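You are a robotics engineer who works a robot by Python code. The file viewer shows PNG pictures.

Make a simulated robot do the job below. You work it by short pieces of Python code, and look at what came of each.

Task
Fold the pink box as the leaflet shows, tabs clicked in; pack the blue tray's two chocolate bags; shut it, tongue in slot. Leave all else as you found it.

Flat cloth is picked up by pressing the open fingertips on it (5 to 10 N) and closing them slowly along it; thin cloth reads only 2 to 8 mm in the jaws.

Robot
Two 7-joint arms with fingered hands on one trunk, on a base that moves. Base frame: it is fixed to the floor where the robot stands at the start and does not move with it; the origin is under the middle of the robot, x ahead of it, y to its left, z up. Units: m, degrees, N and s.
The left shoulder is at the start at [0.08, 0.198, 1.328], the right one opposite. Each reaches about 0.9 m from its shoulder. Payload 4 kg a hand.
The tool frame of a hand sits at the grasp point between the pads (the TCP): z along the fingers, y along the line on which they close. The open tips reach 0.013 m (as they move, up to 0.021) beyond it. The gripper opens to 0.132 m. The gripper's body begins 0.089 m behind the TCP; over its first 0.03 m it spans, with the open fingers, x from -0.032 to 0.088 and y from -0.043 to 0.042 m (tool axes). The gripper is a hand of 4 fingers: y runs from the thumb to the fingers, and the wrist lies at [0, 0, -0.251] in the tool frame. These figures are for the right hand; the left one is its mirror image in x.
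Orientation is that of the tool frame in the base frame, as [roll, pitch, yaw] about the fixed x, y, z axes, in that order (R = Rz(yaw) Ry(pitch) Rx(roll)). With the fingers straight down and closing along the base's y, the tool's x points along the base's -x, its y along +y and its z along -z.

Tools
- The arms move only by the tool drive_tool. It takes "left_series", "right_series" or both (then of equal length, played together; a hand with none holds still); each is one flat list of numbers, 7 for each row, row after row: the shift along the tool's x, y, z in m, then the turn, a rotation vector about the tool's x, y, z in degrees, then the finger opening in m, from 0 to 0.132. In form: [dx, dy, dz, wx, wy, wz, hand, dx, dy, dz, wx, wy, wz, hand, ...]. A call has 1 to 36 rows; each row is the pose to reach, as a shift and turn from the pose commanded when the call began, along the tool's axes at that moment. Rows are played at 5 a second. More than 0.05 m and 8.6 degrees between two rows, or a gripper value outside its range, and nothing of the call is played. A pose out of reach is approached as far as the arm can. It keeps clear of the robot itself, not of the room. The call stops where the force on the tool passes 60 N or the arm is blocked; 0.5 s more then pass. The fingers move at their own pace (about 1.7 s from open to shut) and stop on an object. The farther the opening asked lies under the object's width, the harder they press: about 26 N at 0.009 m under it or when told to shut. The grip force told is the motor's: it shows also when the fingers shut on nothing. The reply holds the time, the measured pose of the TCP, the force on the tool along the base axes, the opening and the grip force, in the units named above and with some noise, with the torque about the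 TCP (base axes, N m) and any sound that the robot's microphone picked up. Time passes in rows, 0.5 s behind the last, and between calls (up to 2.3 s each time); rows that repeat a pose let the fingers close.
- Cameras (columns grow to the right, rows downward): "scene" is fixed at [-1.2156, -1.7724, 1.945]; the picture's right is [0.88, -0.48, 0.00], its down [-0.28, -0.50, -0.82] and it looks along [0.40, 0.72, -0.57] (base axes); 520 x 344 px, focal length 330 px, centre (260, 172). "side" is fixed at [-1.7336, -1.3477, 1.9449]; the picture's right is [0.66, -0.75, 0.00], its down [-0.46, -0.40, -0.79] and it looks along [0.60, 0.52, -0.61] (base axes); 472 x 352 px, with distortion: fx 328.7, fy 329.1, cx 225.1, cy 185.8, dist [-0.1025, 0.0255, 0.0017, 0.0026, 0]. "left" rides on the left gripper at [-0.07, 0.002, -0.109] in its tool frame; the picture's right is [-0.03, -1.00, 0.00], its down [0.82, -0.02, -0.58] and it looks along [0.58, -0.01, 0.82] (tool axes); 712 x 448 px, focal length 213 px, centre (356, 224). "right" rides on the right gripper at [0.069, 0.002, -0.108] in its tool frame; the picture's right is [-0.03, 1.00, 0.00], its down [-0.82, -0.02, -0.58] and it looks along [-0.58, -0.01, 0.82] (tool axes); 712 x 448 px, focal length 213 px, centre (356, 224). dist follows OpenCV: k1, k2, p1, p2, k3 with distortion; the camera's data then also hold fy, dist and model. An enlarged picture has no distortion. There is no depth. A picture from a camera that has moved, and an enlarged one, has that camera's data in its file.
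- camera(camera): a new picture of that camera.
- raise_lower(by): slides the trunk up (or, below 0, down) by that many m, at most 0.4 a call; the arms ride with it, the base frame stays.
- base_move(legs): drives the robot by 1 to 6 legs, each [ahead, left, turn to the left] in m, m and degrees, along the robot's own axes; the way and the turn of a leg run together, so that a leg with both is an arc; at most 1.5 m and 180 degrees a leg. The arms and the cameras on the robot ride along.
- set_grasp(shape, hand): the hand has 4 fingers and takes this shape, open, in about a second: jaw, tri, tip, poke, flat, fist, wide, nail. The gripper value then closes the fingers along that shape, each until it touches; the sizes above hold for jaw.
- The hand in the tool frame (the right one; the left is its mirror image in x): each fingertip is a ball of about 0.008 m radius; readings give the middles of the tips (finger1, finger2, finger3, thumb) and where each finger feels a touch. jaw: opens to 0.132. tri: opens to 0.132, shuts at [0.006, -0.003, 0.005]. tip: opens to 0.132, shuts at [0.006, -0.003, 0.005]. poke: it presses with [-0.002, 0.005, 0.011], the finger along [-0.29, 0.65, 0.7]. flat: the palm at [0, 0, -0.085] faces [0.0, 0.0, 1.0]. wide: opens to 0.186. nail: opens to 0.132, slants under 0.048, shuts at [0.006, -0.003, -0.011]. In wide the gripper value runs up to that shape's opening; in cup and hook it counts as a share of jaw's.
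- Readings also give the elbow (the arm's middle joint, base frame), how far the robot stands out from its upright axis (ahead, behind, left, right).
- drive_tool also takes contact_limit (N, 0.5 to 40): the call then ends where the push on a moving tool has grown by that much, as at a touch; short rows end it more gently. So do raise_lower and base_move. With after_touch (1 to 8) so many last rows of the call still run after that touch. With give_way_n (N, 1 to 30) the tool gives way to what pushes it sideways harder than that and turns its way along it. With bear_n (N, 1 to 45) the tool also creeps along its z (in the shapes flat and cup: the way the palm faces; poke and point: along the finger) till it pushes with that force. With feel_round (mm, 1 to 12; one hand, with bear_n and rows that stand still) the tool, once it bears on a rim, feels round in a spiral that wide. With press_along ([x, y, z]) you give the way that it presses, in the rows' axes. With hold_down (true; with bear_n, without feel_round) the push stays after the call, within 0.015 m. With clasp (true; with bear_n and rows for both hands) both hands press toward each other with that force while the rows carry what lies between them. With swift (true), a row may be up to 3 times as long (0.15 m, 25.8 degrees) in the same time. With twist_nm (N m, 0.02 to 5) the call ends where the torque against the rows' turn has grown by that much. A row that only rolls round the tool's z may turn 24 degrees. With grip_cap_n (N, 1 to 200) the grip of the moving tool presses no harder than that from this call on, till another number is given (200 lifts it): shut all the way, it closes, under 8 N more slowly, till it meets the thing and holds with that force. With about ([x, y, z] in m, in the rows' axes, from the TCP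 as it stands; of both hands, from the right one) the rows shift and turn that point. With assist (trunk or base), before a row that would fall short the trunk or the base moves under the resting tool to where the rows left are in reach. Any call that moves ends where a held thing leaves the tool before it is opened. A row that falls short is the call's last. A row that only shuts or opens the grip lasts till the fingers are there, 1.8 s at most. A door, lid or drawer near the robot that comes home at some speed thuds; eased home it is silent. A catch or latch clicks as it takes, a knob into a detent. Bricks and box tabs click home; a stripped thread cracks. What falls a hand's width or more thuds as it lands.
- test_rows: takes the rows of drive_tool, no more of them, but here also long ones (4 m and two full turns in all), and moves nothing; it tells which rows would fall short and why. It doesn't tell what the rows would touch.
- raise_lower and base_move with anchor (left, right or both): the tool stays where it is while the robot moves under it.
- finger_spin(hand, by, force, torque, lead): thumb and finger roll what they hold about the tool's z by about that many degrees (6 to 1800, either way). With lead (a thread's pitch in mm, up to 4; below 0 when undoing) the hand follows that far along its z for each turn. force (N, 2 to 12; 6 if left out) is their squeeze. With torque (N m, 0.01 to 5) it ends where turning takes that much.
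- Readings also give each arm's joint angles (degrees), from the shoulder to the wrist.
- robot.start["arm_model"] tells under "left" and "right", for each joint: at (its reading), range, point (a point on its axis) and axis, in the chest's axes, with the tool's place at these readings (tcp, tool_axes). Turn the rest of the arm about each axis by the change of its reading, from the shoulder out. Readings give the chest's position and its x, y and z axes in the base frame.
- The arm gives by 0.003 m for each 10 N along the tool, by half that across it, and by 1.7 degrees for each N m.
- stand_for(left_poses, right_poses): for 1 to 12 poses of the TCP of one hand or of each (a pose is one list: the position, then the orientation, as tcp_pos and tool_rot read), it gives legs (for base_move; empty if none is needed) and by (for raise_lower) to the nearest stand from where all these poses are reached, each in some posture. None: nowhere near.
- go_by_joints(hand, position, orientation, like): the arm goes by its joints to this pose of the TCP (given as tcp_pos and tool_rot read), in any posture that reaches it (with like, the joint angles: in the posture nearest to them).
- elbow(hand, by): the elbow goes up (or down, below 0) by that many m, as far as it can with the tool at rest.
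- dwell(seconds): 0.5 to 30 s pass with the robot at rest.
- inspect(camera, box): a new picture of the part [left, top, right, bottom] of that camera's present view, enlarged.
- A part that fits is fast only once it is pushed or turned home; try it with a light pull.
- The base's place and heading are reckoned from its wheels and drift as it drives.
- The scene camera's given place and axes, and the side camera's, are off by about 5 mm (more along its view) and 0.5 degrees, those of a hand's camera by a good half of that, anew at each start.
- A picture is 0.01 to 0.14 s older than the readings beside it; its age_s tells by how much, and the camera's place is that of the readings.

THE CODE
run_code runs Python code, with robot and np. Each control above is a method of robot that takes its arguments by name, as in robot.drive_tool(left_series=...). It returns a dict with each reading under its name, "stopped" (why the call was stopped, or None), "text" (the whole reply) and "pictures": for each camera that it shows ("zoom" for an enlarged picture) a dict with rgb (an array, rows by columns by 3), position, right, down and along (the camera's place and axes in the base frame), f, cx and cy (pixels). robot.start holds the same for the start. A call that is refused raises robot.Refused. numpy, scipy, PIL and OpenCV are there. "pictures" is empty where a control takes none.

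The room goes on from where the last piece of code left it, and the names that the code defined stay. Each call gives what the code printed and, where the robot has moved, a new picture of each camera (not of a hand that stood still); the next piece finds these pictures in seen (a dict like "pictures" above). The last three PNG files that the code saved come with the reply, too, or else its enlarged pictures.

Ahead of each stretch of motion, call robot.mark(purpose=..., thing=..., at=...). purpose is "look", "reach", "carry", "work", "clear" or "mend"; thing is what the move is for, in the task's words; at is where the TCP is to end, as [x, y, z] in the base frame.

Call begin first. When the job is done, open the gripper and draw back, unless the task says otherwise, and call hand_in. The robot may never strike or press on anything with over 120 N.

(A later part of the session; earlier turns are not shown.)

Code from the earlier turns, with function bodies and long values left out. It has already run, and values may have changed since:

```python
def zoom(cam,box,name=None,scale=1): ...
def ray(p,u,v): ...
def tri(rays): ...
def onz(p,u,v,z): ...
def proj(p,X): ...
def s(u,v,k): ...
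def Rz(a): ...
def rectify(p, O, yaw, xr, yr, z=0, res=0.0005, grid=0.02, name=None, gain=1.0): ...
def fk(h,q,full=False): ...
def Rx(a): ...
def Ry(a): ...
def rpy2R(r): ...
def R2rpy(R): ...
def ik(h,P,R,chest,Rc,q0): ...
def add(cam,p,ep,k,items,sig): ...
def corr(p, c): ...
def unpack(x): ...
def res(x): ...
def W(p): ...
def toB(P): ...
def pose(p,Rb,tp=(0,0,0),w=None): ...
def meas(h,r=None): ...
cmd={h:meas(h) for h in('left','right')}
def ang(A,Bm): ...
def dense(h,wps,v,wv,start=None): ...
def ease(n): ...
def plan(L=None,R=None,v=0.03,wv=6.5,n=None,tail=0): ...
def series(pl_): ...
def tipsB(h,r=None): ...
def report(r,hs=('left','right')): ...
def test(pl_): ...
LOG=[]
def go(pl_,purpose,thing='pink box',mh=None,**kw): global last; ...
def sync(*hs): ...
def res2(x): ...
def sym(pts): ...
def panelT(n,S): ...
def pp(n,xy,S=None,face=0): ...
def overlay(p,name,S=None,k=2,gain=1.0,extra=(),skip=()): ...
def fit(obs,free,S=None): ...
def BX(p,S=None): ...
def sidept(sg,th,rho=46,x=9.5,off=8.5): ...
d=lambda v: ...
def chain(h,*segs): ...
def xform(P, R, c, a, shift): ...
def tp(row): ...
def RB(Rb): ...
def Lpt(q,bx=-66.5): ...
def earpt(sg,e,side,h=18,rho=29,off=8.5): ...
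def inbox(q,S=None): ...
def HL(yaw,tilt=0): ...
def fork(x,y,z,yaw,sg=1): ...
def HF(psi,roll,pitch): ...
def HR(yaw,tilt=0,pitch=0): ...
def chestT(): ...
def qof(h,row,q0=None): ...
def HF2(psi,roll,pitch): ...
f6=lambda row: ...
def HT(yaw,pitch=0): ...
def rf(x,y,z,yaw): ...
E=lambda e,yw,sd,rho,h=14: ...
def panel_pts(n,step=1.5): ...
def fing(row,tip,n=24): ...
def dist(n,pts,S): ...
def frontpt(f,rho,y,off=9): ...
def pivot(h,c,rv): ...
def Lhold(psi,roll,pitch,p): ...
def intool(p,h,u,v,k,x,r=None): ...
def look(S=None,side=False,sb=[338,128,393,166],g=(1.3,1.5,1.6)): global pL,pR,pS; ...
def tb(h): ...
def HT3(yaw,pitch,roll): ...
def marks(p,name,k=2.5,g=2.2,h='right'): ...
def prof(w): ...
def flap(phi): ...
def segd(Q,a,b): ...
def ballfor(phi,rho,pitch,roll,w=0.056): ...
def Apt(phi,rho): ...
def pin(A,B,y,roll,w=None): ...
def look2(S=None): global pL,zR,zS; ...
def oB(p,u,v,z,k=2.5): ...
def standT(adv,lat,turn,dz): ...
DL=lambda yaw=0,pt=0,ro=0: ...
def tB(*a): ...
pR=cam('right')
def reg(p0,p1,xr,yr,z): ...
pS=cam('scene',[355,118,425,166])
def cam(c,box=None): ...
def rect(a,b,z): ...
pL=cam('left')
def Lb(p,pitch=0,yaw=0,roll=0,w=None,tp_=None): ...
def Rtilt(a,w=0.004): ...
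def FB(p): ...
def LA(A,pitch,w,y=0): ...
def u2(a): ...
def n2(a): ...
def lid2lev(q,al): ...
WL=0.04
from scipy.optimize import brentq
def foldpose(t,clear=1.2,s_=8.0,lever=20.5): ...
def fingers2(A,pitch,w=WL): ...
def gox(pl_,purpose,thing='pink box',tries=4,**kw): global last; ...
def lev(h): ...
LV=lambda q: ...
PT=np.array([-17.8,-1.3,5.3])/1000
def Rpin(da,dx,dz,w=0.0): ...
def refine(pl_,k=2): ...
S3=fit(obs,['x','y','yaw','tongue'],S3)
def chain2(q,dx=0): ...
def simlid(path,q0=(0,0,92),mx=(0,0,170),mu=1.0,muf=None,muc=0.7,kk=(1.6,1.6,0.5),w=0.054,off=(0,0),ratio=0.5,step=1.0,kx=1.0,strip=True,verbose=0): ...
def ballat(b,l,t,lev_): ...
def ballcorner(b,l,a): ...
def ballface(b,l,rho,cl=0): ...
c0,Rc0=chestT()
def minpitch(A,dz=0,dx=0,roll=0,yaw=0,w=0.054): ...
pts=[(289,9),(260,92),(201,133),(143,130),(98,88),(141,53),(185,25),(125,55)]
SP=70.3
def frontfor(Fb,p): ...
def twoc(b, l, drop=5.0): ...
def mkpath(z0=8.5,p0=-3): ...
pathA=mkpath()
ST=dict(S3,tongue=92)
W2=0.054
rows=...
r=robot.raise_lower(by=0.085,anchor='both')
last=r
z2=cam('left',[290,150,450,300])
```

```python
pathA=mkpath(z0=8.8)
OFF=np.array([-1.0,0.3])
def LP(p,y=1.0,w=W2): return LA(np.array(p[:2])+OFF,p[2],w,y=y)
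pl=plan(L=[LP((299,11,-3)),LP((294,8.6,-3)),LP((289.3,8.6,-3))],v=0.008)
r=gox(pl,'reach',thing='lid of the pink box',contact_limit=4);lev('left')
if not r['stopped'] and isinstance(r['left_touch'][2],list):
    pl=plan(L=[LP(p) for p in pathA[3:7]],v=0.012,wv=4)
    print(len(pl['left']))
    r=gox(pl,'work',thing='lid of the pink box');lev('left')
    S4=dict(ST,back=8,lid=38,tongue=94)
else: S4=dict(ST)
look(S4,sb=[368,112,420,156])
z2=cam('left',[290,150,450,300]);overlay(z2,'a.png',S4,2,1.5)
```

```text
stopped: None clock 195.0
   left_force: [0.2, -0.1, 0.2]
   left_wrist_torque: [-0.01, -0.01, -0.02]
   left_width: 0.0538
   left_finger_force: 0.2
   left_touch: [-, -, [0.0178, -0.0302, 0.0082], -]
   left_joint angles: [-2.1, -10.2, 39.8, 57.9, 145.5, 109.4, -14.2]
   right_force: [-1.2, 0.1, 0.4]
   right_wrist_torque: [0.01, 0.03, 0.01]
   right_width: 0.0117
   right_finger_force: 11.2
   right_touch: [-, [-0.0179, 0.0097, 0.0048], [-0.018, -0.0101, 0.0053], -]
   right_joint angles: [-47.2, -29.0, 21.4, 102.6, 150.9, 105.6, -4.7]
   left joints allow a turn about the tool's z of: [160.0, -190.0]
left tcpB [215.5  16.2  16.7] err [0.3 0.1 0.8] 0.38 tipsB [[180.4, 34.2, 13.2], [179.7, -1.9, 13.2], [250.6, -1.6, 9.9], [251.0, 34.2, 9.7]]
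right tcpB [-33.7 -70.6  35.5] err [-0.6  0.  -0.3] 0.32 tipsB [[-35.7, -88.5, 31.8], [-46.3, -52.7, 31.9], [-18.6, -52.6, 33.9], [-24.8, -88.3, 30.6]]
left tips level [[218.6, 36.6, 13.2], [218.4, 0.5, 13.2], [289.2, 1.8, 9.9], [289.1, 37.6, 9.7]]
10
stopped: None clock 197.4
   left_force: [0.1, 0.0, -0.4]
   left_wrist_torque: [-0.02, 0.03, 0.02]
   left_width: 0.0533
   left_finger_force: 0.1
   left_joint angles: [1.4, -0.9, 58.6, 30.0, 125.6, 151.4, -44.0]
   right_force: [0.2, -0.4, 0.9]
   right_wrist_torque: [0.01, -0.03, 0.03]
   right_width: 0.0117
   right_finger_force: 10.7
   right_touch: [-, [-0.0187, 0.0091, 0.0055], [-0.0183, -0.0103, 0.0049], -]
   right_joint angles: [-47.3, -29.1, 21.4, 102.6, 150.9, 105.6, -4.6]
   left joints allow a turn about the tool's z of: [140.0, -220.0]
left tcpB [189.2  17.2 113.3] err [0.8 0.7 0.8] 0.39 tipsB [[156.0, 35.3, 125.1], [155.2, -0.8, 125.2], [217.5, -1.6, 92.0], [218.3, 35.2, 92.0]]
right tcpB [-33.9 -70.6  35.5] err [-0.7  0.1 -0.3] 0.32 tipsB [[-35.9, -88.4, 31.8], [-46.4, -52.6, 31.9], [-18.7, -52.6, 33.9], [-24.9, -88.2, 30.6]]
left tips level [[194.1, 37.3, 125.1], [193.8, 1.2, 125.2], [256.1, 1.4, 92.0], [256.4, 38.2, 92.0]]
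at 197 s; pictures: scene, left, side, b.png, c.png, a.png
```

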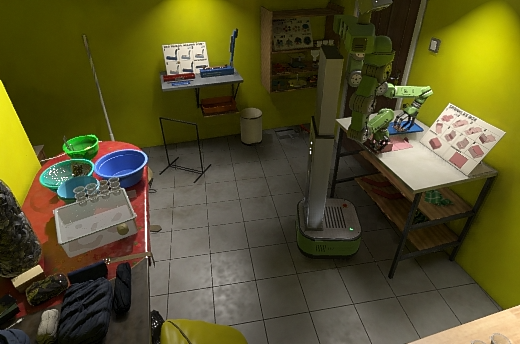

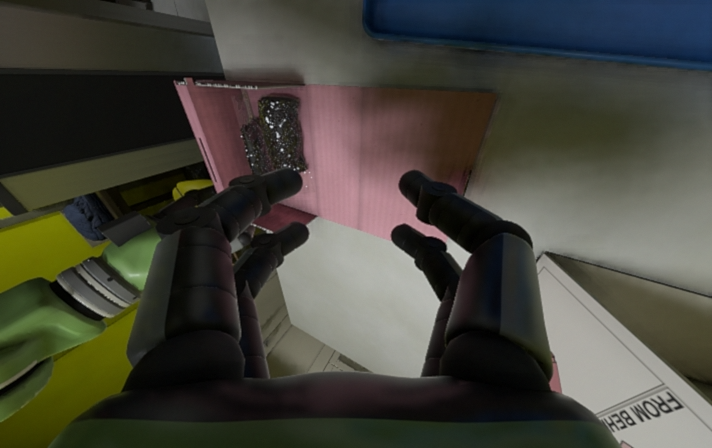

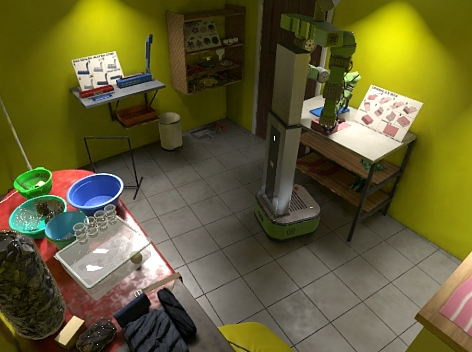

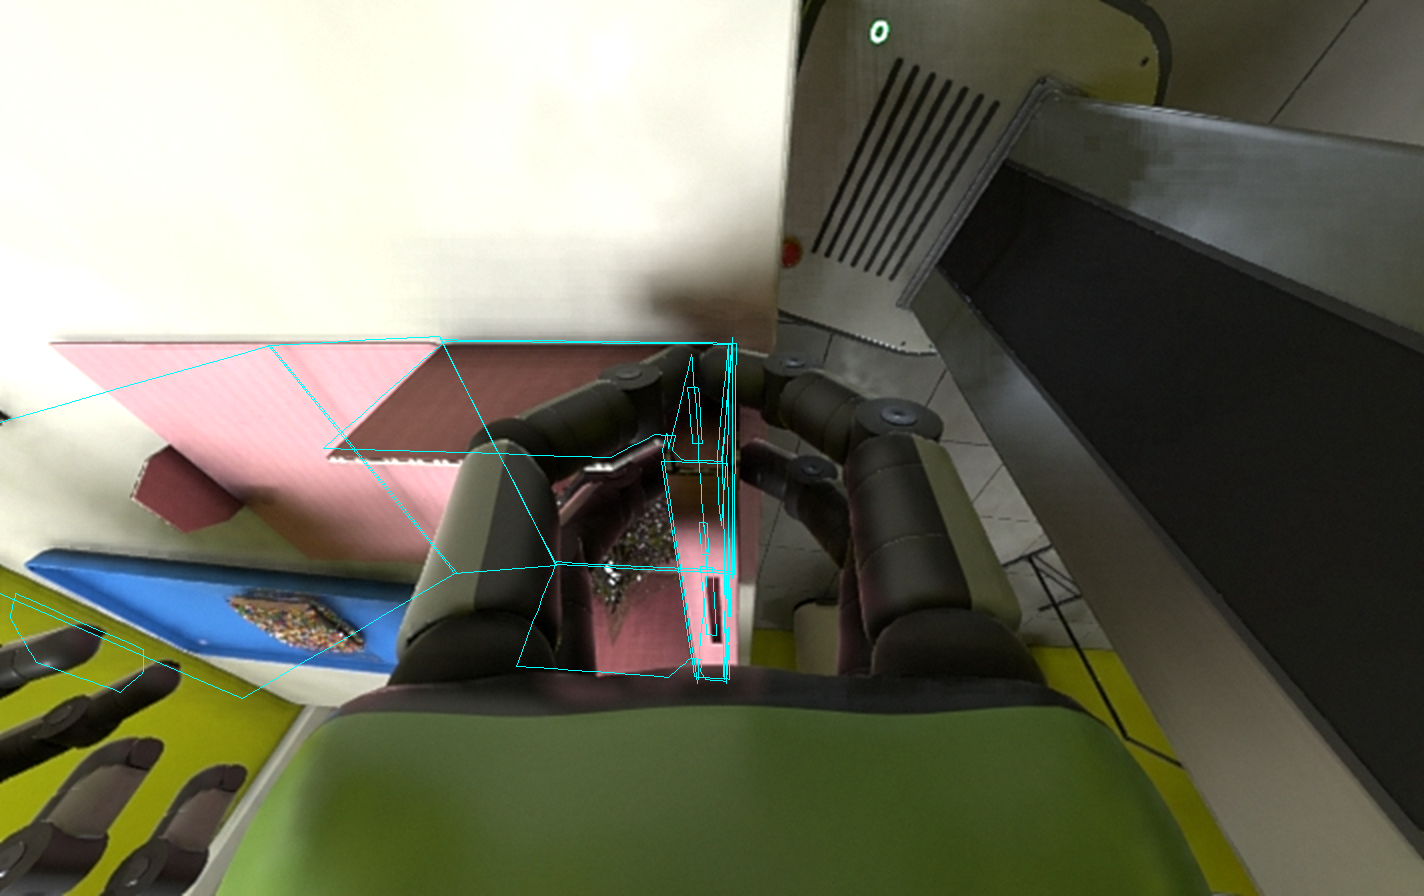

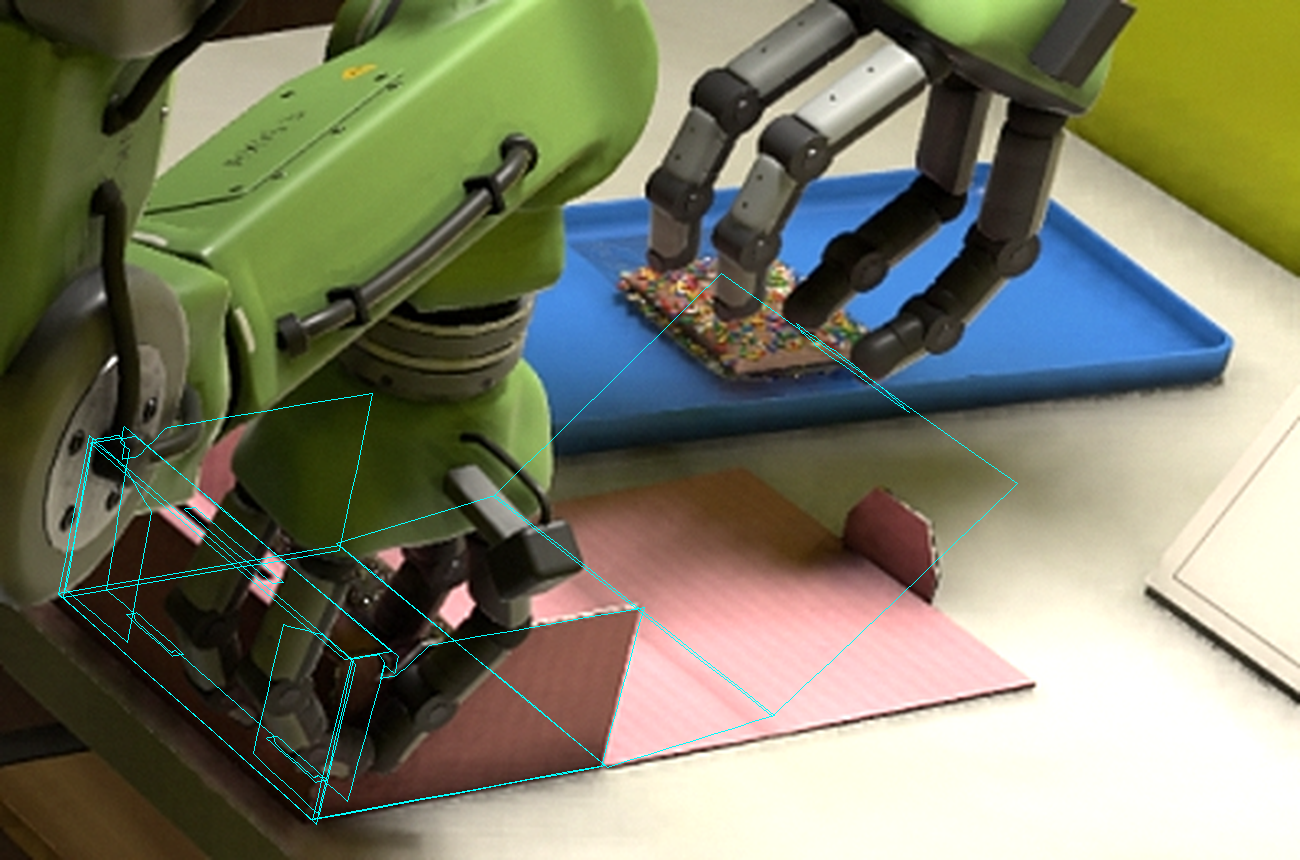

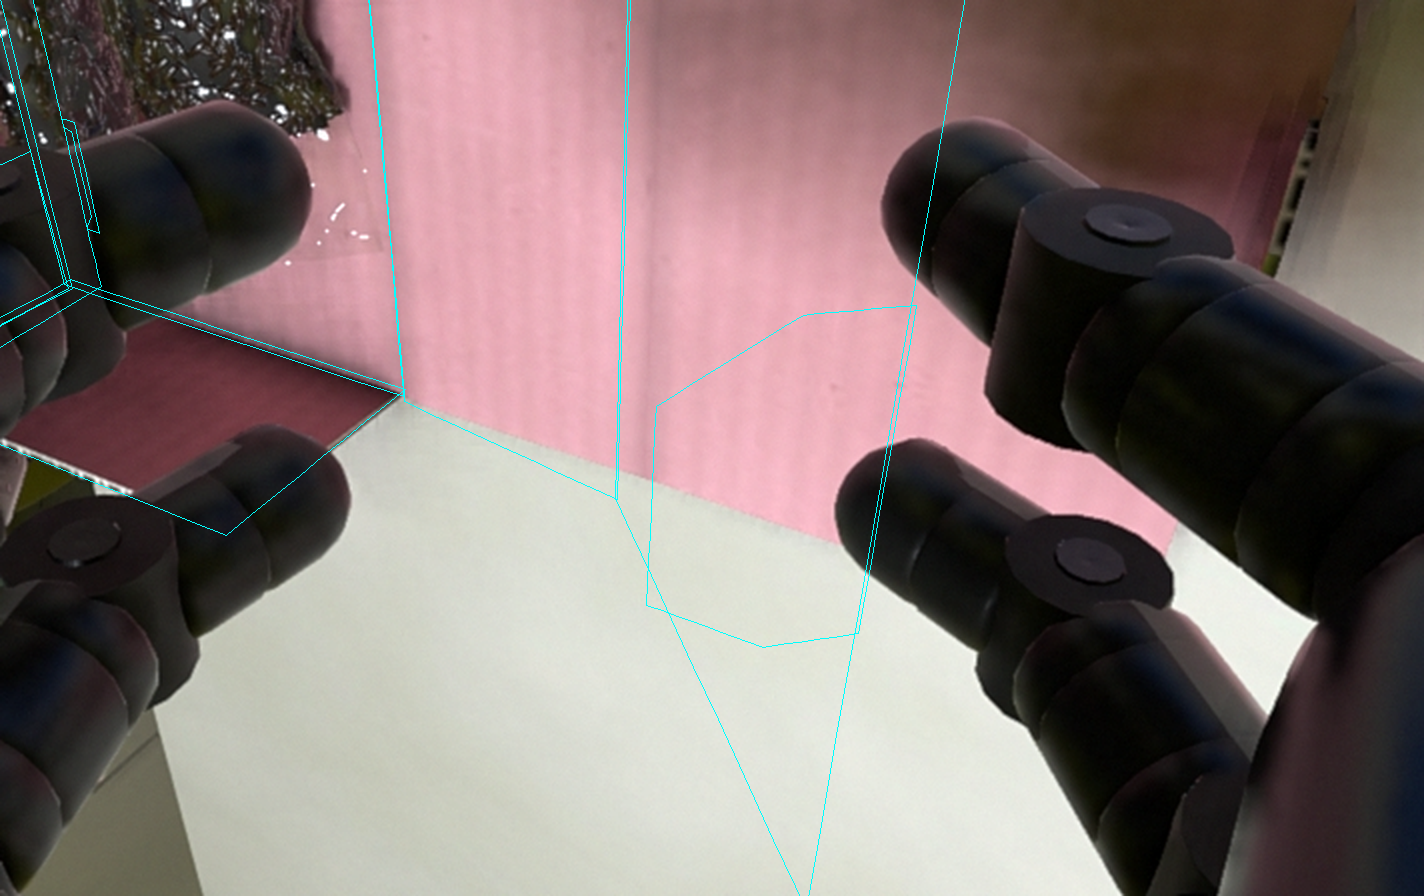

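```python
R1=cmd['right'];P1=LV(toB(R1[0]+R1[1]@PT));print(P1)
pl=plan(L=[LP((288,74,-27)),LP((303,45,-25)),LP((304,20,-24))],R=[Rpin(12,-3.2,2.0)],v=0.016,wv=2.2)
print(len(pl['left']))
r=gox(pl,'mend',thing='lid of the pink box',mh='left');lev('left');lev('right')
S4=dict(ST,pitch=-3.8,tongue=91)
look(S4,sb=[375,122,420,156])
```

```text
[  8.3588 -53.1965  32.9751]
8
  resumed after: stopped in row 8 (right hand): the held thing left the tool; 199.7
stopped: None clock 200.1
   left_force: [-0.6, -0.2, 0.0]
   left_wrist_torque: [-0.02, 0.01, 0.01]
   left_width: 0.0533
   left_finger_force: 0.0
   left_joint angles: [2.8, 18.1, 28.2, 33.0, 141.0, 128.1, -29.5]
   right_force: [-0.2, -0.4, -0.7]
   right_wrist_torque: [0.02, 0.06, 0.01]
   right_width: 0.0119
   right_finger_force: 11.1
   right_touch: [-, [-0.0176, 0.0081, 0.0056], [-0.0187, -0.0111, 0.0054], -]
   right_joint angles: [-54.7, -35.1, 17.4, 109.4, 150.8, 87.8, 10.1]
   left joints allow a turn about the tool's z of: [150.0, -200.0]
   right joints allow a turn about the tool's z of: [160.0, -180.0]
left tcpB [235.4  16.9  39. ] err [ 0.7  1.1 -0.3] 0.16 tipsB [[201.4, 34.8, 48.6], [200.9, -1.3, 48.8], [265.2, -1.7, 19.7], [265.8, 35.1, 19.6]]
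right tcpB [-36.9 -70.7  37.1] err [ 0.  -0.1 -0.3] 0.16 tipsB [[-39.2, -88.7, 33.0], [-48.6, -51.5, 31.4], [-19.6, -52.7, 37.7], [-26.9, -88.3, 34.5]]
left tips level [[239.5, 37.5, 48.6], [239.5, 1.4, 48.8], [303.9, 1.9, 19.7], [303.9, 38.7, 19.6]]
right tips level [[0.8, -89.7, 33.0], [-9.2, -52.6, 31.4], [19.9, -53.3, 37.7], [13.1, -89.1, 34.5]]
at 200 s; pictures: scene, right, left, side, a.png, b.png, c.png
```

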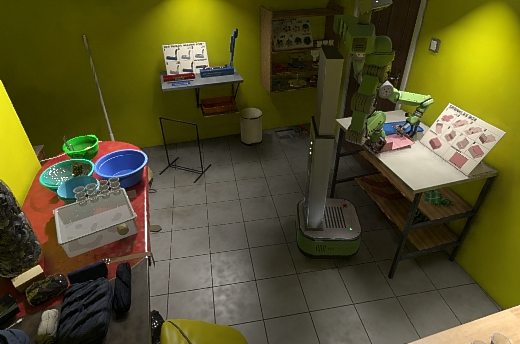

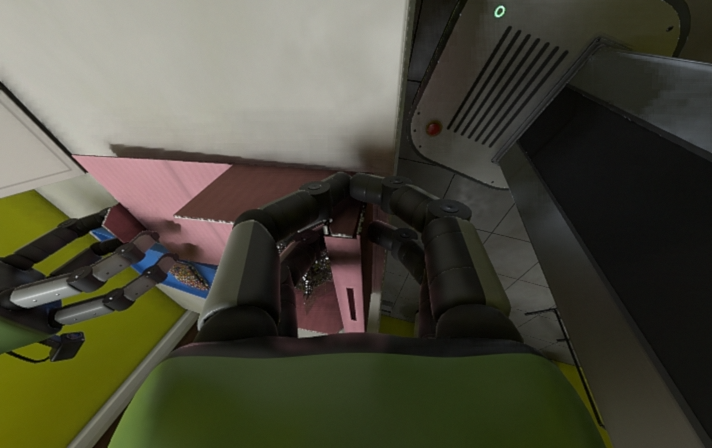

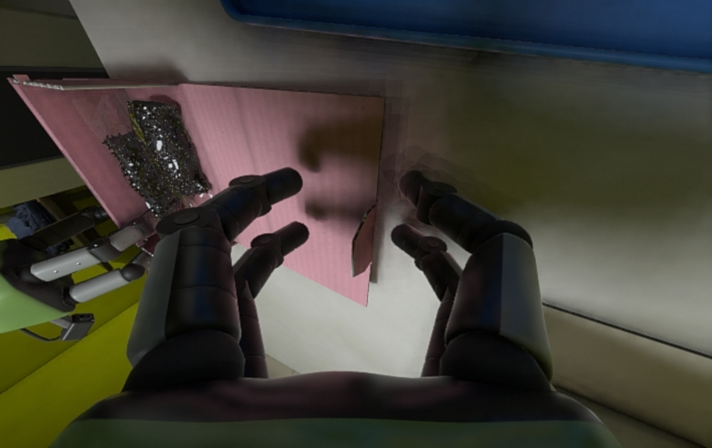

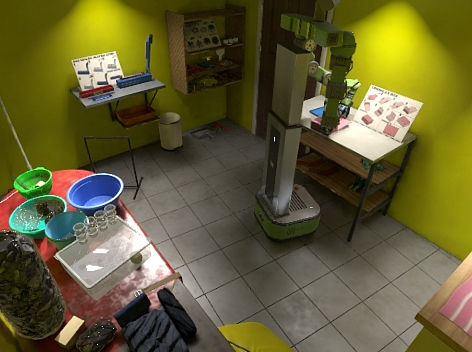

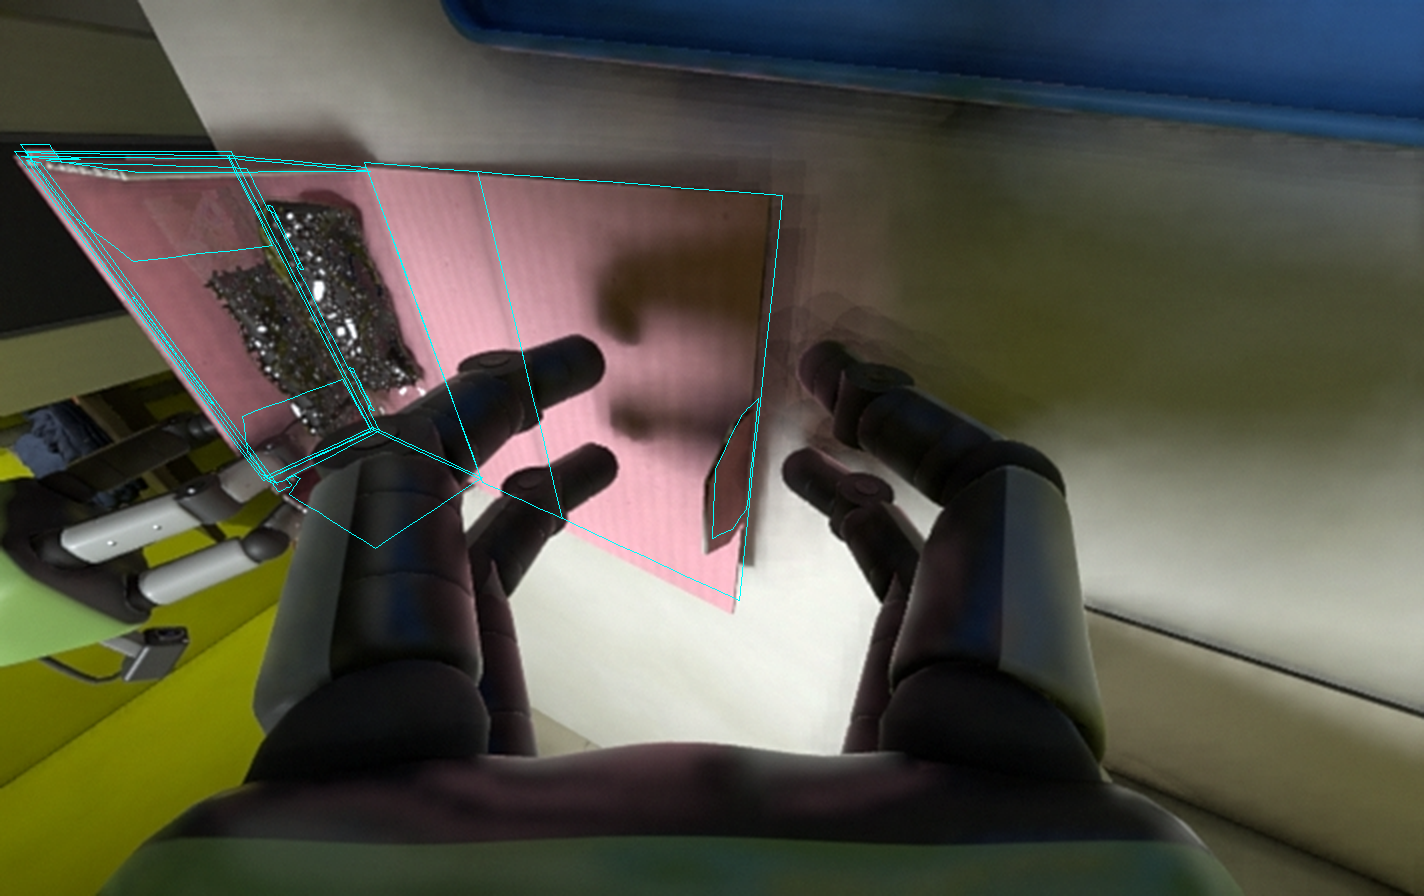

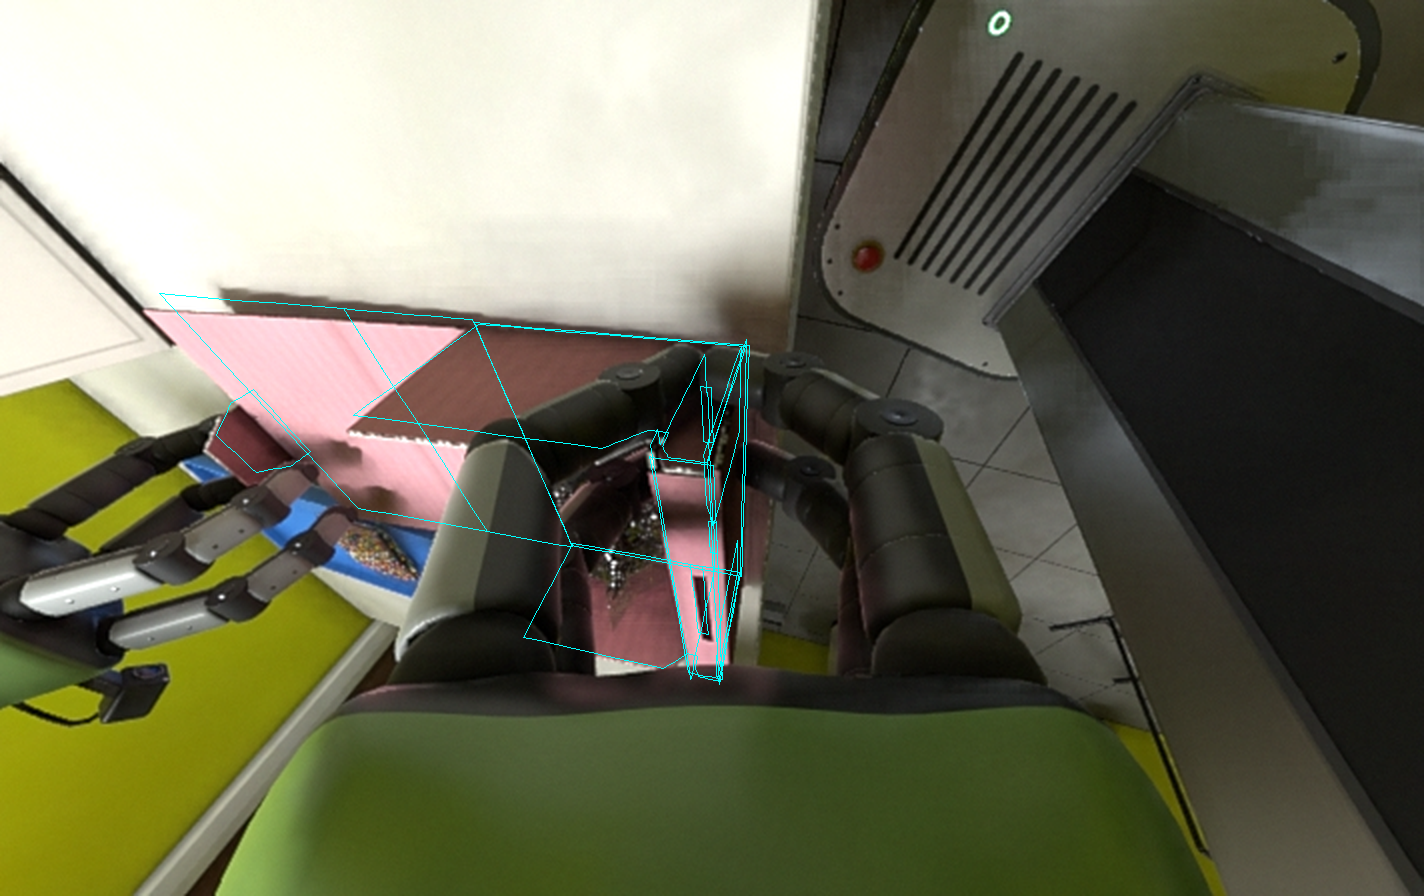

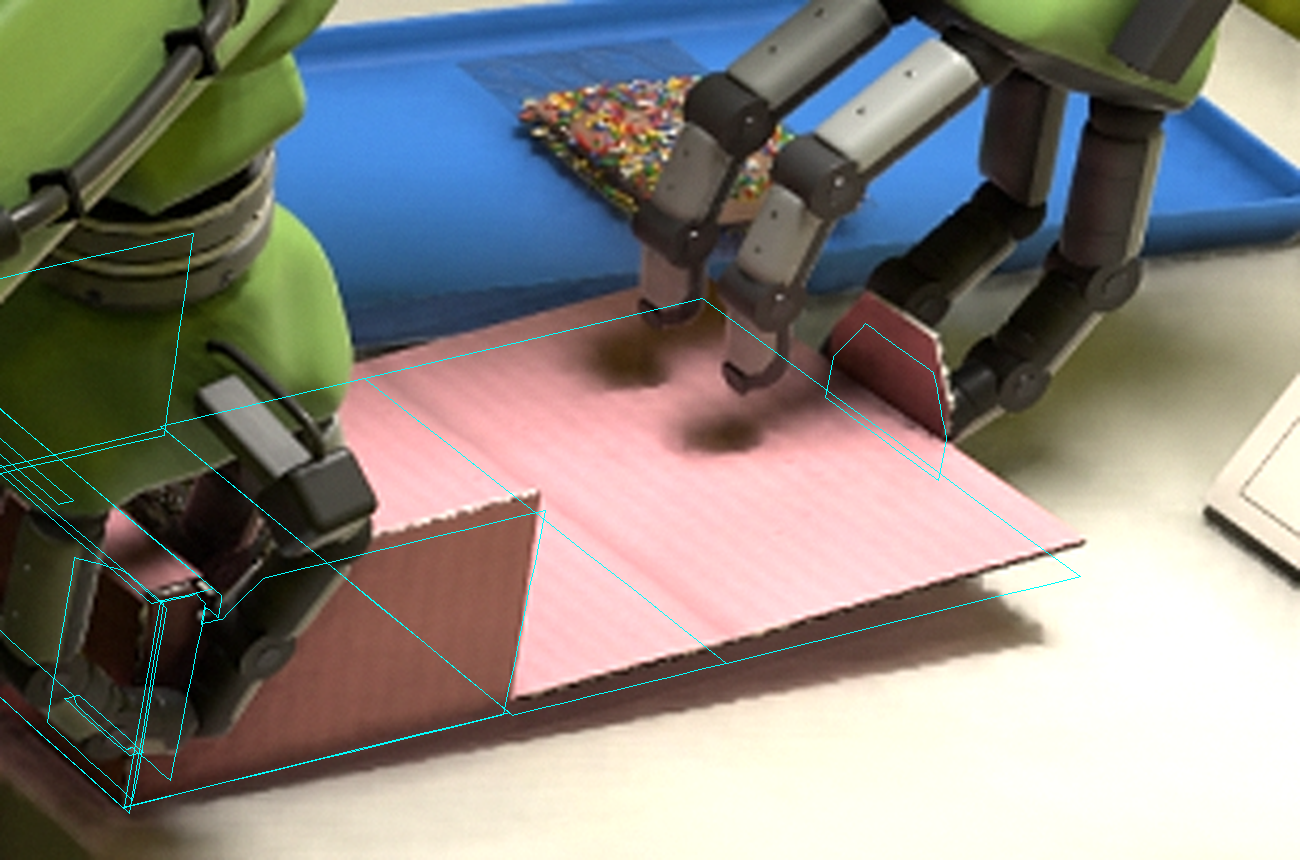

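```python
obs=[(pL,2,'lid',(283.2,80),769,195),(pL,2,'lid',(283.2,-80),734,612),(pL,2,'tongue',(311.5,14.3),706,480),(pL,2,'tongue',(311.5,-14.3),705,552),
(pS,2.5,'lid',(283.2,-80),1085,541),(pS,2.5,'tongue',(311.5,14.3),866,293),(pS,2.5,'base',(113,-80),513,697),(pS,2.5,'sideR',(112.5,-140.8),540,492),(pR,2,'lid',(283.2,-80),144,309)]
S4=fit(obs,['x','y','yaw','pitch','back','roll','tongue'],S4)
print(np.round(LV(pp('lid',(283.2,0),S4,0.5)),1))
def mk2(p=-25,blist=None):
    P=[(300,16,p),(282,14,p),(279,16,p)]
    lam=57+p
    for b,l in [(14,4),(22,8)]:
        Pn,U=chain2(np.array([b,l,90.]));P.append((*(Pn[2]-11*u2(lam)-9.25*n2(lam)),p))
    for b,l,rho in blist: P.append((*ballface(b,l,rho),p if b+l<100 else -30))
    return P
BL=[(30,15,94),(38,28,90),(42,45,86),(42,62,82),(40,80,79),(36,97,76),(30,112,72),(22,122,64),(15,126,52),(12,126,40)]
pathB=mk2(blist=BL)
for mu in (0.4,0.8,1.2):
    print('mu',mu);o,mx=simlid(pathB,q0=(9,0,91),mx=(9,0,170),mu=mu,muf=mu*0.7,step=1.5,verbose=1);print(mx)
```

```text
{'x': -38.8, 'y': 0.9, 'yaw': -0.5, 'pitch': -6.0, 'back': -1.0, 'roll': -0.6, 'tongue': 87.5} res px [ 0.4 -2.8 -1.2  0.7 -0.4 -0.1 -0.7  0.3 -0.5  1.6  1.3  0.7  0.8  0.1
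 -0.5  0.3 -1.6 -2. ]
[282.    1.7  25.4]
mu 0.4
[282.  14. -25.] [ 4.1 -0.  94.5 -8.5] tip [270.   38.9] [('R-l', 107.9, 3.76, 201), ('R-t', 1.8, 4.59, 188)] 4.6
[279.  16. -25.] [  4.1   1.   96.2 -11. ] tip [266.   40.7] [('R-l', 107.9, 5.07, 202), ('R-t', 1.5, 5.67, 191)] 5.7
[271.7  33.4 -25. ] [ -0.9  18.6  96.4 -13.1] tip [253.5  56. ] [('R-l', 107.9, 7.51, 205), ('R-t', 0.2, 7.53, 204), ('tab-b', 63.5, 3.91, 90)] 7.5
[259.9  62.2 -25. ] [ -1.2  36.1  92.3 -11.1] tip [235.8  81. ] [('R-l', 107.9, 5.33, 208), ('R-t', -0.2, 5.33, 208), ('tab-b', 63.5, 5.3, 90)] 7.8
[241.   90.4 -25. ] [-0.5 55.9 89.9 -3.7] tip [210.1 102.2] [('R-l', 107.8, 1.84, 209), ('R-t', -0.5, 1.84, 209), ('tab-b', 63.5, 2.1, 90)] 5.6
[208.1 116.3 -25. ] [ 8.4 67.9 89.6 -0.8] tip [172.7 118.6] [('R-l', 107.6, 0.55, 209), ('R-t', -0.9, 0.55, 209)] 2.1
[173.9 126.6 -25. ] [24.3 69.  89.4 -0.4] tip [136.2 130.1] [('R-l', 101.4, 0.37, 183)] 0.6
[149.3 123.  -30. ] [36.5 68.8 89.3 -0.5] tip [108.  132.3] [('R-l', 87.2, 0.53, 195)] 0.5
[130.2 112.6 -30. ] [48.6 68.9 89.2 -0.6] tip [ 79.9 128.3] [('R-l', 69.9, 0.77, 207)] 0.8
[119.3  98.  -30. ] [58.5 71.6 89.1 -0.6] tip [ 54.9 116.6] [('R-l', 51.4, 1.23, 220)] 1.2
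[117.   82.1 -30. ] [53.9 93.  89.1 -0.4] tip [44.8 84.9] [('R-l', 45.2, 1.88, 236), ('F-l', 107.8, 0.02, 301), ('F-t', -0.5, 0.02, 301)] 1.9
[125.5  67.6 -30. ] [ 41.3 112.2  89.1  -0.5] tip [51.7 63.2] [('R-l', 43.1, 2.32, 243)] 2.3
[139.7  55.1 -30. ] [ 23.5 124.   89.   -0.1] tip [65.5 57.8] [('F-l', 107.7, 4.23, 287), ('F-t', -0.8, 4.23, 287), ('fix-l', 69.7, 6.54, 57)] 6.5
[151.6  45.6 -30. ] [ 24.4 126.6  88.3  -0.4] tip [62.7 52.4] [('R-l', 26.5, 1.53, 240), ('F-l', 96.5, 0.71, 240)] 9.6
[ 58.5377 128.4643 170.    ]
mu 0.8
[282.  14. -25.] [ 4.2 -0.  93.  -8.6] tip [270.7  39.1] [('R-l', 107.9, 3.6, 200), ('R-t', 2.0, 4.56, 187)] 4.6
[279.  16. -25.] [  4.2   1.   94.3 -11. ] tip [266.9  41. ] [('R-l', 107.9, 4.91, 201), ('R-t', 1.7, 5.64, 189)] 5.6
[271.7  33.4 -25. ] [ -0.9  18.7  94.5 -13.1] tip [254.2  56.5] [('R-l', 107.9, 7.55, 204), ('R-t', 0.3, 7.57, 202), ('tab-b', 63.5, 3.94, 90)] 7.6
[259.9  62.2 -25. ] [ -1.2  36.2  92.3 -11.1] tip [235.7  81.1] [('R-l', 107.9, 5.31, 207), ('R-t', -0.2, 5.31, 207), ('tab-b', 63.5, 5.31, 90)] 7.8
[241.   90.4 -25. ] [-0.5 55.9 90.  -3.7] tip [210.  102.2] [('R-l', 107.8, 1.82, 209), ('R-t', -0.6, 1.82, 209), ('tab-b', 63.5, 2.07, 90)] 5.6
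[208.1 116.3 -25. ] [ 8.3 68.  89.7 -0.8] tip [172.8 118.5] [('R-l', 107.6, 0.56, 211), ('R-t', -0.9, 0.56, 211)] 2.1
[173.9 126.6 -25. ] [15.1 78.9 89.5 -0.6] tip [138.  120.1] [('R-l', 107.3, 0.51, 212), ('R-t', -1.1, 0.51, 212)] 0.6
[149.3 123.  -30. ] [16.9 90.6 89.3 -0.5] tip [114.1 110.7] [('R-l', 106.9, 0.46, 206), ('R-t', -1.2, 0.46, 206)] 0.6
[130.2 112.6 -30. ] [27.7 92.5 89.2 -0.4] tip [ 90.5 106.6] [('R-l', 92.3, 0.91, 210)] 0.9
[119.3  98.  -30. ] [ 27.8 103.7  89.1  -0.3] tip [76.8 89.8] [('R-l', 85.0, 1.09, 221)] 1.1
[117.   82.1 -30. ] [ 24.8 115.1  89.1  -0.1] tip [70.3 72.7] [('R-l', 77.5, 1.32, 229)] 1.3
[125.5  67.6 -30. ] [ 13.6 125.7  89.   -0.1] tip [74.9 62.2] [('R-l', 72.4, 1.54, 229)] 1.5
[139.7  55.1 -30. ] [  1.8 129.7  88.9  -0.4] tip [83.8 62.3] [('R-l', 64.8, 1.79, 221)] 1.8
[151.6  45.6 -30. ] [ -0.1 127.2  88.9  -0.4] tip [88.7 67. ] [('R-l', 52.2, 1.62, 217), ('F-t', 19.4, 0.11, 306), ('tab-b', 63.5, 0.32, 90)] 1.8
[ 27.7702 129.8286 170.    ]
mu 1.2
[282.  14. -25.] [ 4.2 -0.  91.7 -8.6] tip [271.2  39.2] [('R-l', 107.9, 3.44, 200), ('R-t', 2.1, 4.53, 185)] 4.5
[279.  16. -25.] [  4.2   1.   92.7 -11.1] tip [267.6  41.1] [('R-l', 107.9, 4.74, 201), ('R-t', 1.9, 5.6, 187)] 5.6
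[271.7  33.4 -25. ] [ -0.9  18.7  93.  -13.1] tip [254.9  56.9] [('R-l', 107.9, 7.55, 203), ('R-t', 0.4, 7.59, 200), ('tab-b', 63.5, 3.96, 90)] 7.6
[259.9  62.2 -25. ] [ -1.2  36.2  92.1 -11.1] tip [235.7  81.2] [('R-l', 107.9, 5.3, 206), ('R-t', -0.2, 5.3, 206), ('tab-b', 63.5, 5.31, 90)] 7.8
[241.   90.4 -25. ] [-0.5 55.9 90.1 -3.6] tip [210.  102.1] [('R-l', 107.8, 1.81, 209), ('R-t', -0.6, 1.81, 209), ('tab-b', 63.5, 2.06, 90)] 5.6
[208.1 116.3 -25. ] [ 8.3 68.  89.8 -0.8] tip [172.8 118.4] [('R-l', 107.6, 0.56, 211), ('R-t', -0.9, 0.56, 211)] 2.0
[173.9 126.6 -25. ] [15.  78.9 89.6 -0.6] tip [138.  119.9] [('R-l', 107.3, 0.52, 212), ('R-t', -1.1, 0.52, 212)] 0.6
[149.3 123.  -30. ] [16.5 90.9 89.4 -0.5] tip [114.3 110.4] [('R-l', 107.0, 0.47, 209), ('R-t', -1.2, 0.47, 209)] 0.6
[130.2 112.6 -30. ] [ 15.6 103.6  89.3  -0.4] tip [96.9 95.4] [('R-l', 105.8, 0.51, 209), ('R-t', -1.2, 0.34, 203)] 0.5
[119.3  98.  -30. ] [ 15.5 113.4  89.2  -0. ] tip [84.9 81.3] [('R-l', 98.5, 1.02, 218)] 1.0
[117.   82.1 -30. ] [  9.6 124.8  89.1   0.1] tip [80.5 66. ] [('R-l', 93.1, 1.18, 224)] 1.2
[125.5  67.6 -30. ] [  0.6 132.2  89.    0.1] tip [83.  58.8] [('R-l', 84.8, 1.39, 222)] 1.4
[139.7  55.1 -30. ] [ -0.1 130.8  89.    0.1] tip [85.2 61.5] [('R-l', 66.8, 1.36, 220), ('tab-b', 63.5, 0.43, 90)] 1.4
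[151.6  45.6 -30. ] [ -0.2 127.7  88.9  -0. ] tip [88.8 66.5] [('R-l', 52.5, 1.65, 217), ('tab-b', 63.5, 0.92, 90)] 1.6
[ 16.5122 132.3965 170.    ]
at 200 s; pictures: none, as the robot has not moved
```

```python
def hookp(b,l,p,s_=11):
    Pn,U=chain2(np.array([b,l,90.]));lam=57+p
    return (*(Pn[2]-s_*u2(lam)-9.25*n2(lam)),p)
pathB=[hookp(9,0,-25),hookp(15,3,-25),hookp(22,7,-26)]+[(*ballface(b,l,rho),p) for b,l,rho,p in [(29,15,94,-28),(35,29,90,-31),(38,46,87,-34),(38,63,83,-37),(35,81,80,-40),(30,98,78,-43),(23,113,76,-46),(13,125,72,-48),(5,131,58,-50),(2,132.5,42,-50),(1,133,24,-50)]]
for mu in (0.4,0.8,1.3):
    print('mu',mu);o,mx=simlid(pathB,q0=(9,0,91),mx=(9,0,170),mu=mu,muf=mu*0.7,step=1.5,verbose=1);print(mx)
q0=None
for p in pathB:
    q0,e=qof('left',LA(p[:2],p[2],0.054),q0);print(np.round(p),np.round(q0),round(e,1))
```

```text
mu 0.4
[271.4  34.5 -25. ] [13.5  6.  90.8 -0. ] tip [265.4  75.8] [('R-l', 107.0, 0.09, 123), ('R-t', -1.2, 0.09, 123)] 0.2
[260.5  60.7 -26. ] [20.5 10.  90.6 -0.1] tip [249.7  99.4] [('R-l', 106.8, 0.11, 124), ('R-t', -1.2, 0.11, 124)] 0.1
[242.6  88.2 -28. ] [29.7 13.7 90.3 -0.1] tip [225.9 124. ] [('R-l', 94.0, 0.28, 133)] 0.3
[212.8 112.  -31. ] [39.6 21.2 90.1 -0.3] tip [189.  146.2] [('R-l', 88.5, 0.34, 150)] 0.4
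[181.3 123.4 -34. ] [48.3 29.1 89.9 -0.5] tip [150.4 156.5] [('R-l', 81.2, 0.45, 167)] 0.4
[156.3 121.1 -37. ] [56.6 33.6 89.8 -0.6] tip [118.8 158.5] [('R-l', 69.3, 0.56, 180)] 0.6
[138.3 111.1 -40. ] [64.7 35.  91.9 -1.2] tip [ 93.2 155.7] [('R-l', 54.3, 2.55, 189), ('F-t', 29.5, 1.15, 351)] 2.6
[127.3  97.7 -43. ] [ 67.1  47.4 122.9  -1.3] tip [ 76.9 130.5] [('R-l', 40.6, 3.32, 204), ('F-t', 17.2, 1.35, 327)] 3.3
[123.2  83.  -46. ] [ 54.5  65.1 130.9 -11.2] tip [ 76.6 116.5] [('R-l', 36.0, 26.52, 209), ('F-l', 107.7, 5.13, 335), ('F-t', 14.0, 5.24, 340)] 26.5
[127.6  68.1 -48. ] [ 36.7  83.2 128.6 -18.7] tip [ 81.5 102.8] [('R-l', 36.0, 35.42, 209), ('F-l', 107.6, 6.81, 341), ('F-t', 13.4, 6.84, 338)] 35.4
[141.   51.2 -50. ] [ 17.6  99.2 129.8 -18.1] tip [96.2 87.3] [('R-l', 36.3, 28.92, 206), ('F-l', 107.7, 6.41, 337), ('F-t', 13.1, 6.41, 336)] 35.2
[153.6  37.4 -50. ] [  2.6 111.6 132.3 -12. ] tip [109.4  73. ] [('R-l', 37.0, 17.76, 204), ('F-l', 107.6, 3.66, 336), ('F-t', 13.0, 3.66, 336)] 28.2
[166.5  23.5 -50. ] [ -3.1 108.1 138.7  -8. ] tip [128.3  73. ] [('R-l', 27.8, 15.37, 194), ('F-l', 107.8, 3.55, 316), ('F-t', -0.4, 3.55, 316), ('tab-b', 63.5, 13.86, 90)] 16.8
[ 67.1489 116.2097 170.    ]
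mu 0.8
[271.4  34.5 -25. ] [13.5  6.1 90.8 -0. ] tip [265.4  75.8] [('R-l', 107.2, 0.08, 133), ('R-t', -1.2, 0.08, 133)] 0.2
[260.5  60.7 -26. ] [20.5 10.  90.6  0. ] tip [249.8  99.5] [('R-l', 106.8, 0.1, 124), ('R-t', -1.2, 0.1, 124)] 0.1
[242.6  88.2 -28. ] [29.6 14.  90.3 -0. ] tip [225.9 124. ] [('R-l', 93.9, 0.27, 133)] 0.3
[212.8 112.  -31. ] [38.4 23.2 90.1 -0.3] tip [188.3 145.5] [('R-l', 88.9, 0.35, 151)] 0.4
[181.3 123.4 -34. ] [45.2 34.3 89.9 -0.6] tip [148.9 153.9] [('R-l', 82.7, 0.49, 169)] 0.5
[156.3 121.1 -37. ] [49.2 45.9 89.8 -0.6] tip [116.1 150.7] [('R-l', 73.7, 0.67, 185)] 0.7
[138.3 111.1 -40. ] [49.7 61.5 89.7 -0.6] tip [ 88.3 136.6] [('R-l', 65.1, 0.93, 201)] 0.9
[127.3  97.7 -43. ] [49.7 76.9 89.6 -0.5] tip [ 67.2 116.1] [('R-l', 56.3, 1.28, 216)] 1.3
[123.2  83.  -46. ] [43.1 97.5 89.5 -0.4] tip [58.4 88.2] [('R-l', 53.6, 1.65, 230)] 1.6
[127.6  68.1 -48. ] [ 31.8 115.1  89.4  -0.4] tip [61.5 66.9] [('R-l', 52.3, 1.96, 236)] 2.0
[141.   51.2 -50. ] [ 10.  128.7  89.3  -0.5] tip [75.8 59.1] [('R-l', 52.9, 2.17, 228)] 2.2
[153.6  37.4 -50. ] [ -0.1 131.4  89.2  -0.5] tip [84.1 60.5] [('R-l', 43.9, 2.1, 221), ('tab-b', 63.5, 0.49, 90)] 2.2
[166.5  23.5 -50. ] [ -0.  130.9  89.1  -0.5] tip [84.5 61.2] [('R-l', 25.0, 0.93, 220), ('F-l', 95.0, 0.71, 220), ('tab-b', 63.5, 0.15, 90)] 2.3
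[ 49.7316 131.5066 170.    ]
mu 1.3
[271.4  34.5 -25. ] [13.2  6.5 90.8 -0. ] tip [265.3  75.8] [('R-l', 107.0, 0.09, 123), ('R-t', -1.2, 0.09, 123)] 0.2
[260.5  60.7 -26. ] [20.4 10.2 90.5  0.1] tip [249.8  99.5] [('R-l', 106.8, 0.1, 124), ('R-t', -1.2, 0.1, 124)] 0.1
[242.6  88.2 -28. ] [29.4 14.3 90.3  0.1] tip [225.8 124. ] [('R-l', 93.9, 0.26, 133)] 0.3
[212.8 112.  -31. ] [36.4 26.4 90.1 -0.4] tip [187.2 144.2] [('R-l', 89.7, 0.38, 152)] 0.4
[181.3 123.4 -34. ] [40.6 41.6 89.9 -0.6] tip [147.2 149.7] [('R-l', 85.4, 0.54, 172)] 0.5
[156.3 121.1 -37. ] [40.9 58.4 89.7 -0.6] tip [115.1 141.2] [('R-l', 80.3, 0.73, 189)] 0.7
[138.3 111.1 -40. ] [40.  74.7 89.6 -0.4] tip [ 90.9 124.8] [('R-l', 74.7, 0.95, 204)] 0.9
[127.3  97.7 -43. ] [35.1 92.9 89.5 -0.3] tip [ 76.5 102.1] [('R-l', 72.1, 1.17, 218)] 1.2
[123.2  83.  -46. ] [ 28.2 109.1  89.5  -0.1] tip [71.  80.6] [('R-l', 70.3, 1.39, 227)] 1.4
[127.6  68.1 -48. ] [ 15.4 123.5  89.4  -0. ] tip [75.  64.7] [('R-l', 69.7, 1.58, 228)] 1.6
[141.   51.2 -50. ] [ -0.1 132.2  89.3   0.2] tip [83.9 59.1] [('R-l', 63.0, 1.86, 222), ('tab-b', 63.5, 0.58, 90)] 1.9
[153.6  37.4 -50. ] [ -0.3 132.   89.2   0.2] tip [84.3 59.5] [('R-l', 44.5, 2.12, 221), ('tab-b', 63.5, 1.33, 90)] 2.1
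[166.5  23.5 -50. ] [ -0.4 131.4  89.1   0.2] tip [85.  60.6] [('R-l', 25.7, 1.62, 221), ('F-l', 95.7, 0.54, 221), ('tab-b', 63.5, 1.69, 90)] 2.4
[ 40.9347 132.2478 170.    ]
[277.  12. -25.] [  2.  13.  31.  36. 141. 130. -29.] 0.0
[271.  34. -25.] [  2.   8.  38.  37. 136. 136. -33.] 0.0
[261.  61. -26.] [  1.   2.  48.  36. 131. 144. -38.] 0.0
[243.  88. -28.] [  1.  -4.  59.  32. 126. 152. -43.] 0.0
[213. 112. -31.] [  0. -11.  73.  25. 121. 159. -48.] 0.0
[181. 123. -34.] [ -1. -18.  83.  21. 119. 163. -51.] 0.0
[156. 121. -37.] [ -1. -21.  87.  18. 120. 163. -51.] 0.0
[138. 111. -40.] [ -1. -22.  86.  16. 121. 163. -50.] 0.0
[127.  98. -43.] [ -1. -20.  83.  14. 122. 163. -51.] 0.0
[123.  83. -46.] [ -1. -15.  77.  13. 123. 163. -51.] 0.0
[128.  68. -48.] [ -1.  -9.  69.  12. 124. 161. -51.] 0.0
[141.  51. -50.] [  0.   1.  57.  11. 126. 159. -50.] 0.0
[154.  37. -50.] [  1.   7.  47.  14. 128. 156. -48.] 0.0
[166.  24. -50.] [  1.  15.  36.  16. 131. 152. -46.] 0.0
at 200 s; pictures: none, as the robot has not moved
```

```python
ST=dict(ST,x=-38.6,y=0.9,yaw=-0.6,tongue=89)
OFF=np.array([-0.7,0.0])
pl=plan(L=[LP((295,11.5,-25),y=0),LP((279,11,-25),y=0)],v=0.011)
r=gox(pl,'reach',thing='lid of the pink box',contact_limit=4);lev('left')
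p1=cam('scene',[390,128,416,148]);overlay(p1,'a.png',S4,2,1.4)
if not r['stopped']:
    wp=[(275.5,20,-25),hookp(15,3,-25),hookp(22,7,-26)]+[(*ballface(b,l,rho),p) for b,l,rho,p in [(29,15,94,-27),(37,26,90,-28),(43,38,87,-29)]]
    pl=plan(L=[LP(p,y=0) for p in wp],v=0.012)
    n=len(pl['left']);print(n)
    pl['right']=[Rpin(12-15*f_,-3.2*(1-f_),2.0*(1-f_)) for f_ in np.clip(np.arange(1,n+1)/(n*0.6),0,1)]
    r=gox(pl,'work',thing='lid of the pink box',mh='left');lev('left');lev('right')
    S5=dict(ST,back=43,lid=38)
    pL=cam('left');pR=cam('right');pS=cam('scene',[364,110,414,156]);overlay(pL,'b.png',S5,2,1.4);overlay(pS,'c.png',S5,2.5,1.5)
```

```text
stopped: None clock 201.7
   left_force: [0.5, -1.1, 0.1]
   left_wrist_torque: [-0.01, 0.03, -0.01]
   left_width: 0.0533
   left_finger_force: 0.0
   left_joint angles: [1.9, 12.7, 30.9, 35.7, 140.2, 129.9, -29.7]
   right_force: [-0.6, -0.3, -0.9]
   right_wrist_torque: [0.0, 0.05, -0.01]
   right_width: 0.0116
   right_finger_force: 10.8
   right_touch: [-, [-0.0183, 0.0072, 0.0051], [-0.0183, -0.0114, 0.005], -]
   right_joint angles: [-54.7, -35.1, 17.4, 109.4, 150.8, 87.8, 10.1]
   left joints allow a turn about the tool's z of: [150.0, -200.0]
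left tcpB [210.8  17.6  31.1] err [0.5 1.3 0.6] 0.44 tipsB [[177.1, 35.6, 41.4], [176.4, -0.5, 41.4], [240.2, -1.0, 11.2], [240.9, 35.8, 11.3]]
right tcpB [-37.2 -70.8  37.1] err [-0.3 -0.1 -0.3] 0.16 tipsB [[-39.5, -88.8, 33.0], [-48.9, -51.6, 31.4], [-19.8, -52.7, 37.7], [-27.2, -88.4, 34.5]]
left tips level [[215.3, 36.9, 41.4], [215.0, 0.8, 41.4], [278.8, 1.0, 11.2], [279.1, 37.8, 11.3]]
15
  resumed after: stopped in row 8 (right hand): the held thing left the tool; 203.6
  resumed after: stopped in row 3 (right hand): the held thing left the tool; 204.7
stopped: None clock 206.8
   left_force: [0.7, -0.6, 0.4]
   left_wrist_torque: [-0.04, -0.05, 0.02]
   left_width: 0.0547
   left_finger_force: 0.0
   left_touch: [-, -, [0.018, -0.0276, 0.0063], -]
   left_joint angles: [-1.3, -25.5, 86.0, 28.8, 123.3, 156.8, -44.6]
   right_force: [-0.4, 0.1, -0.5]
   right_wrist_torque: [-0.03, 0.04, 0.02]
   right_width: 0.012
   right_finger_force: 12.4
   right_touch: [-, [-0.0193, 0.0101, 0.0055], [-0.0184, -0.0091, 0.0047], -]
   right_joint angles: [-45.4, -25.2, 17.6, 103.6, 150.1, 111.0, -8.7]
   left joints allow a turn about the tool's z of: [130.0, -220.0]
   right joints allow a turn about the tool's z of: [180.0, -160.0]
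left tcpB [116.1  17.2 149.4] err [ 1.1 -0.1  1.3] 0.22 tipsB [[82.9, 34.9, 161.8], [82.5, -1.2, 162.0], [144.2, -1.4, 127.7], [144.3, 35.5, 127.8]]
right tcpB [-33.2 -71.1  36.9] err [-0.5 -0.5  1. ] 0.44 tipsB [[-37.0, -89.2, 33.1], [-47.6, -52.5, 33.7], [-19.2, -52.4, 34.2], [-24.7, -89.4, 31.5]]
left tips level [[121.1, 35.3, 161.8], [121.1, -0.8, 162.0], [182.8, -0.3, 127.7], [182.5, 36.6, 127.8]]
right tips level [[2.6, -90.1, 33.1], [-8.4, -53.5, 33.7], [20.0, -53.1, 34.2], [14.8, -90.1, 31.5]]
at 207 s; pictures: scene, right, left, side, a.png, b.png, c.png
```

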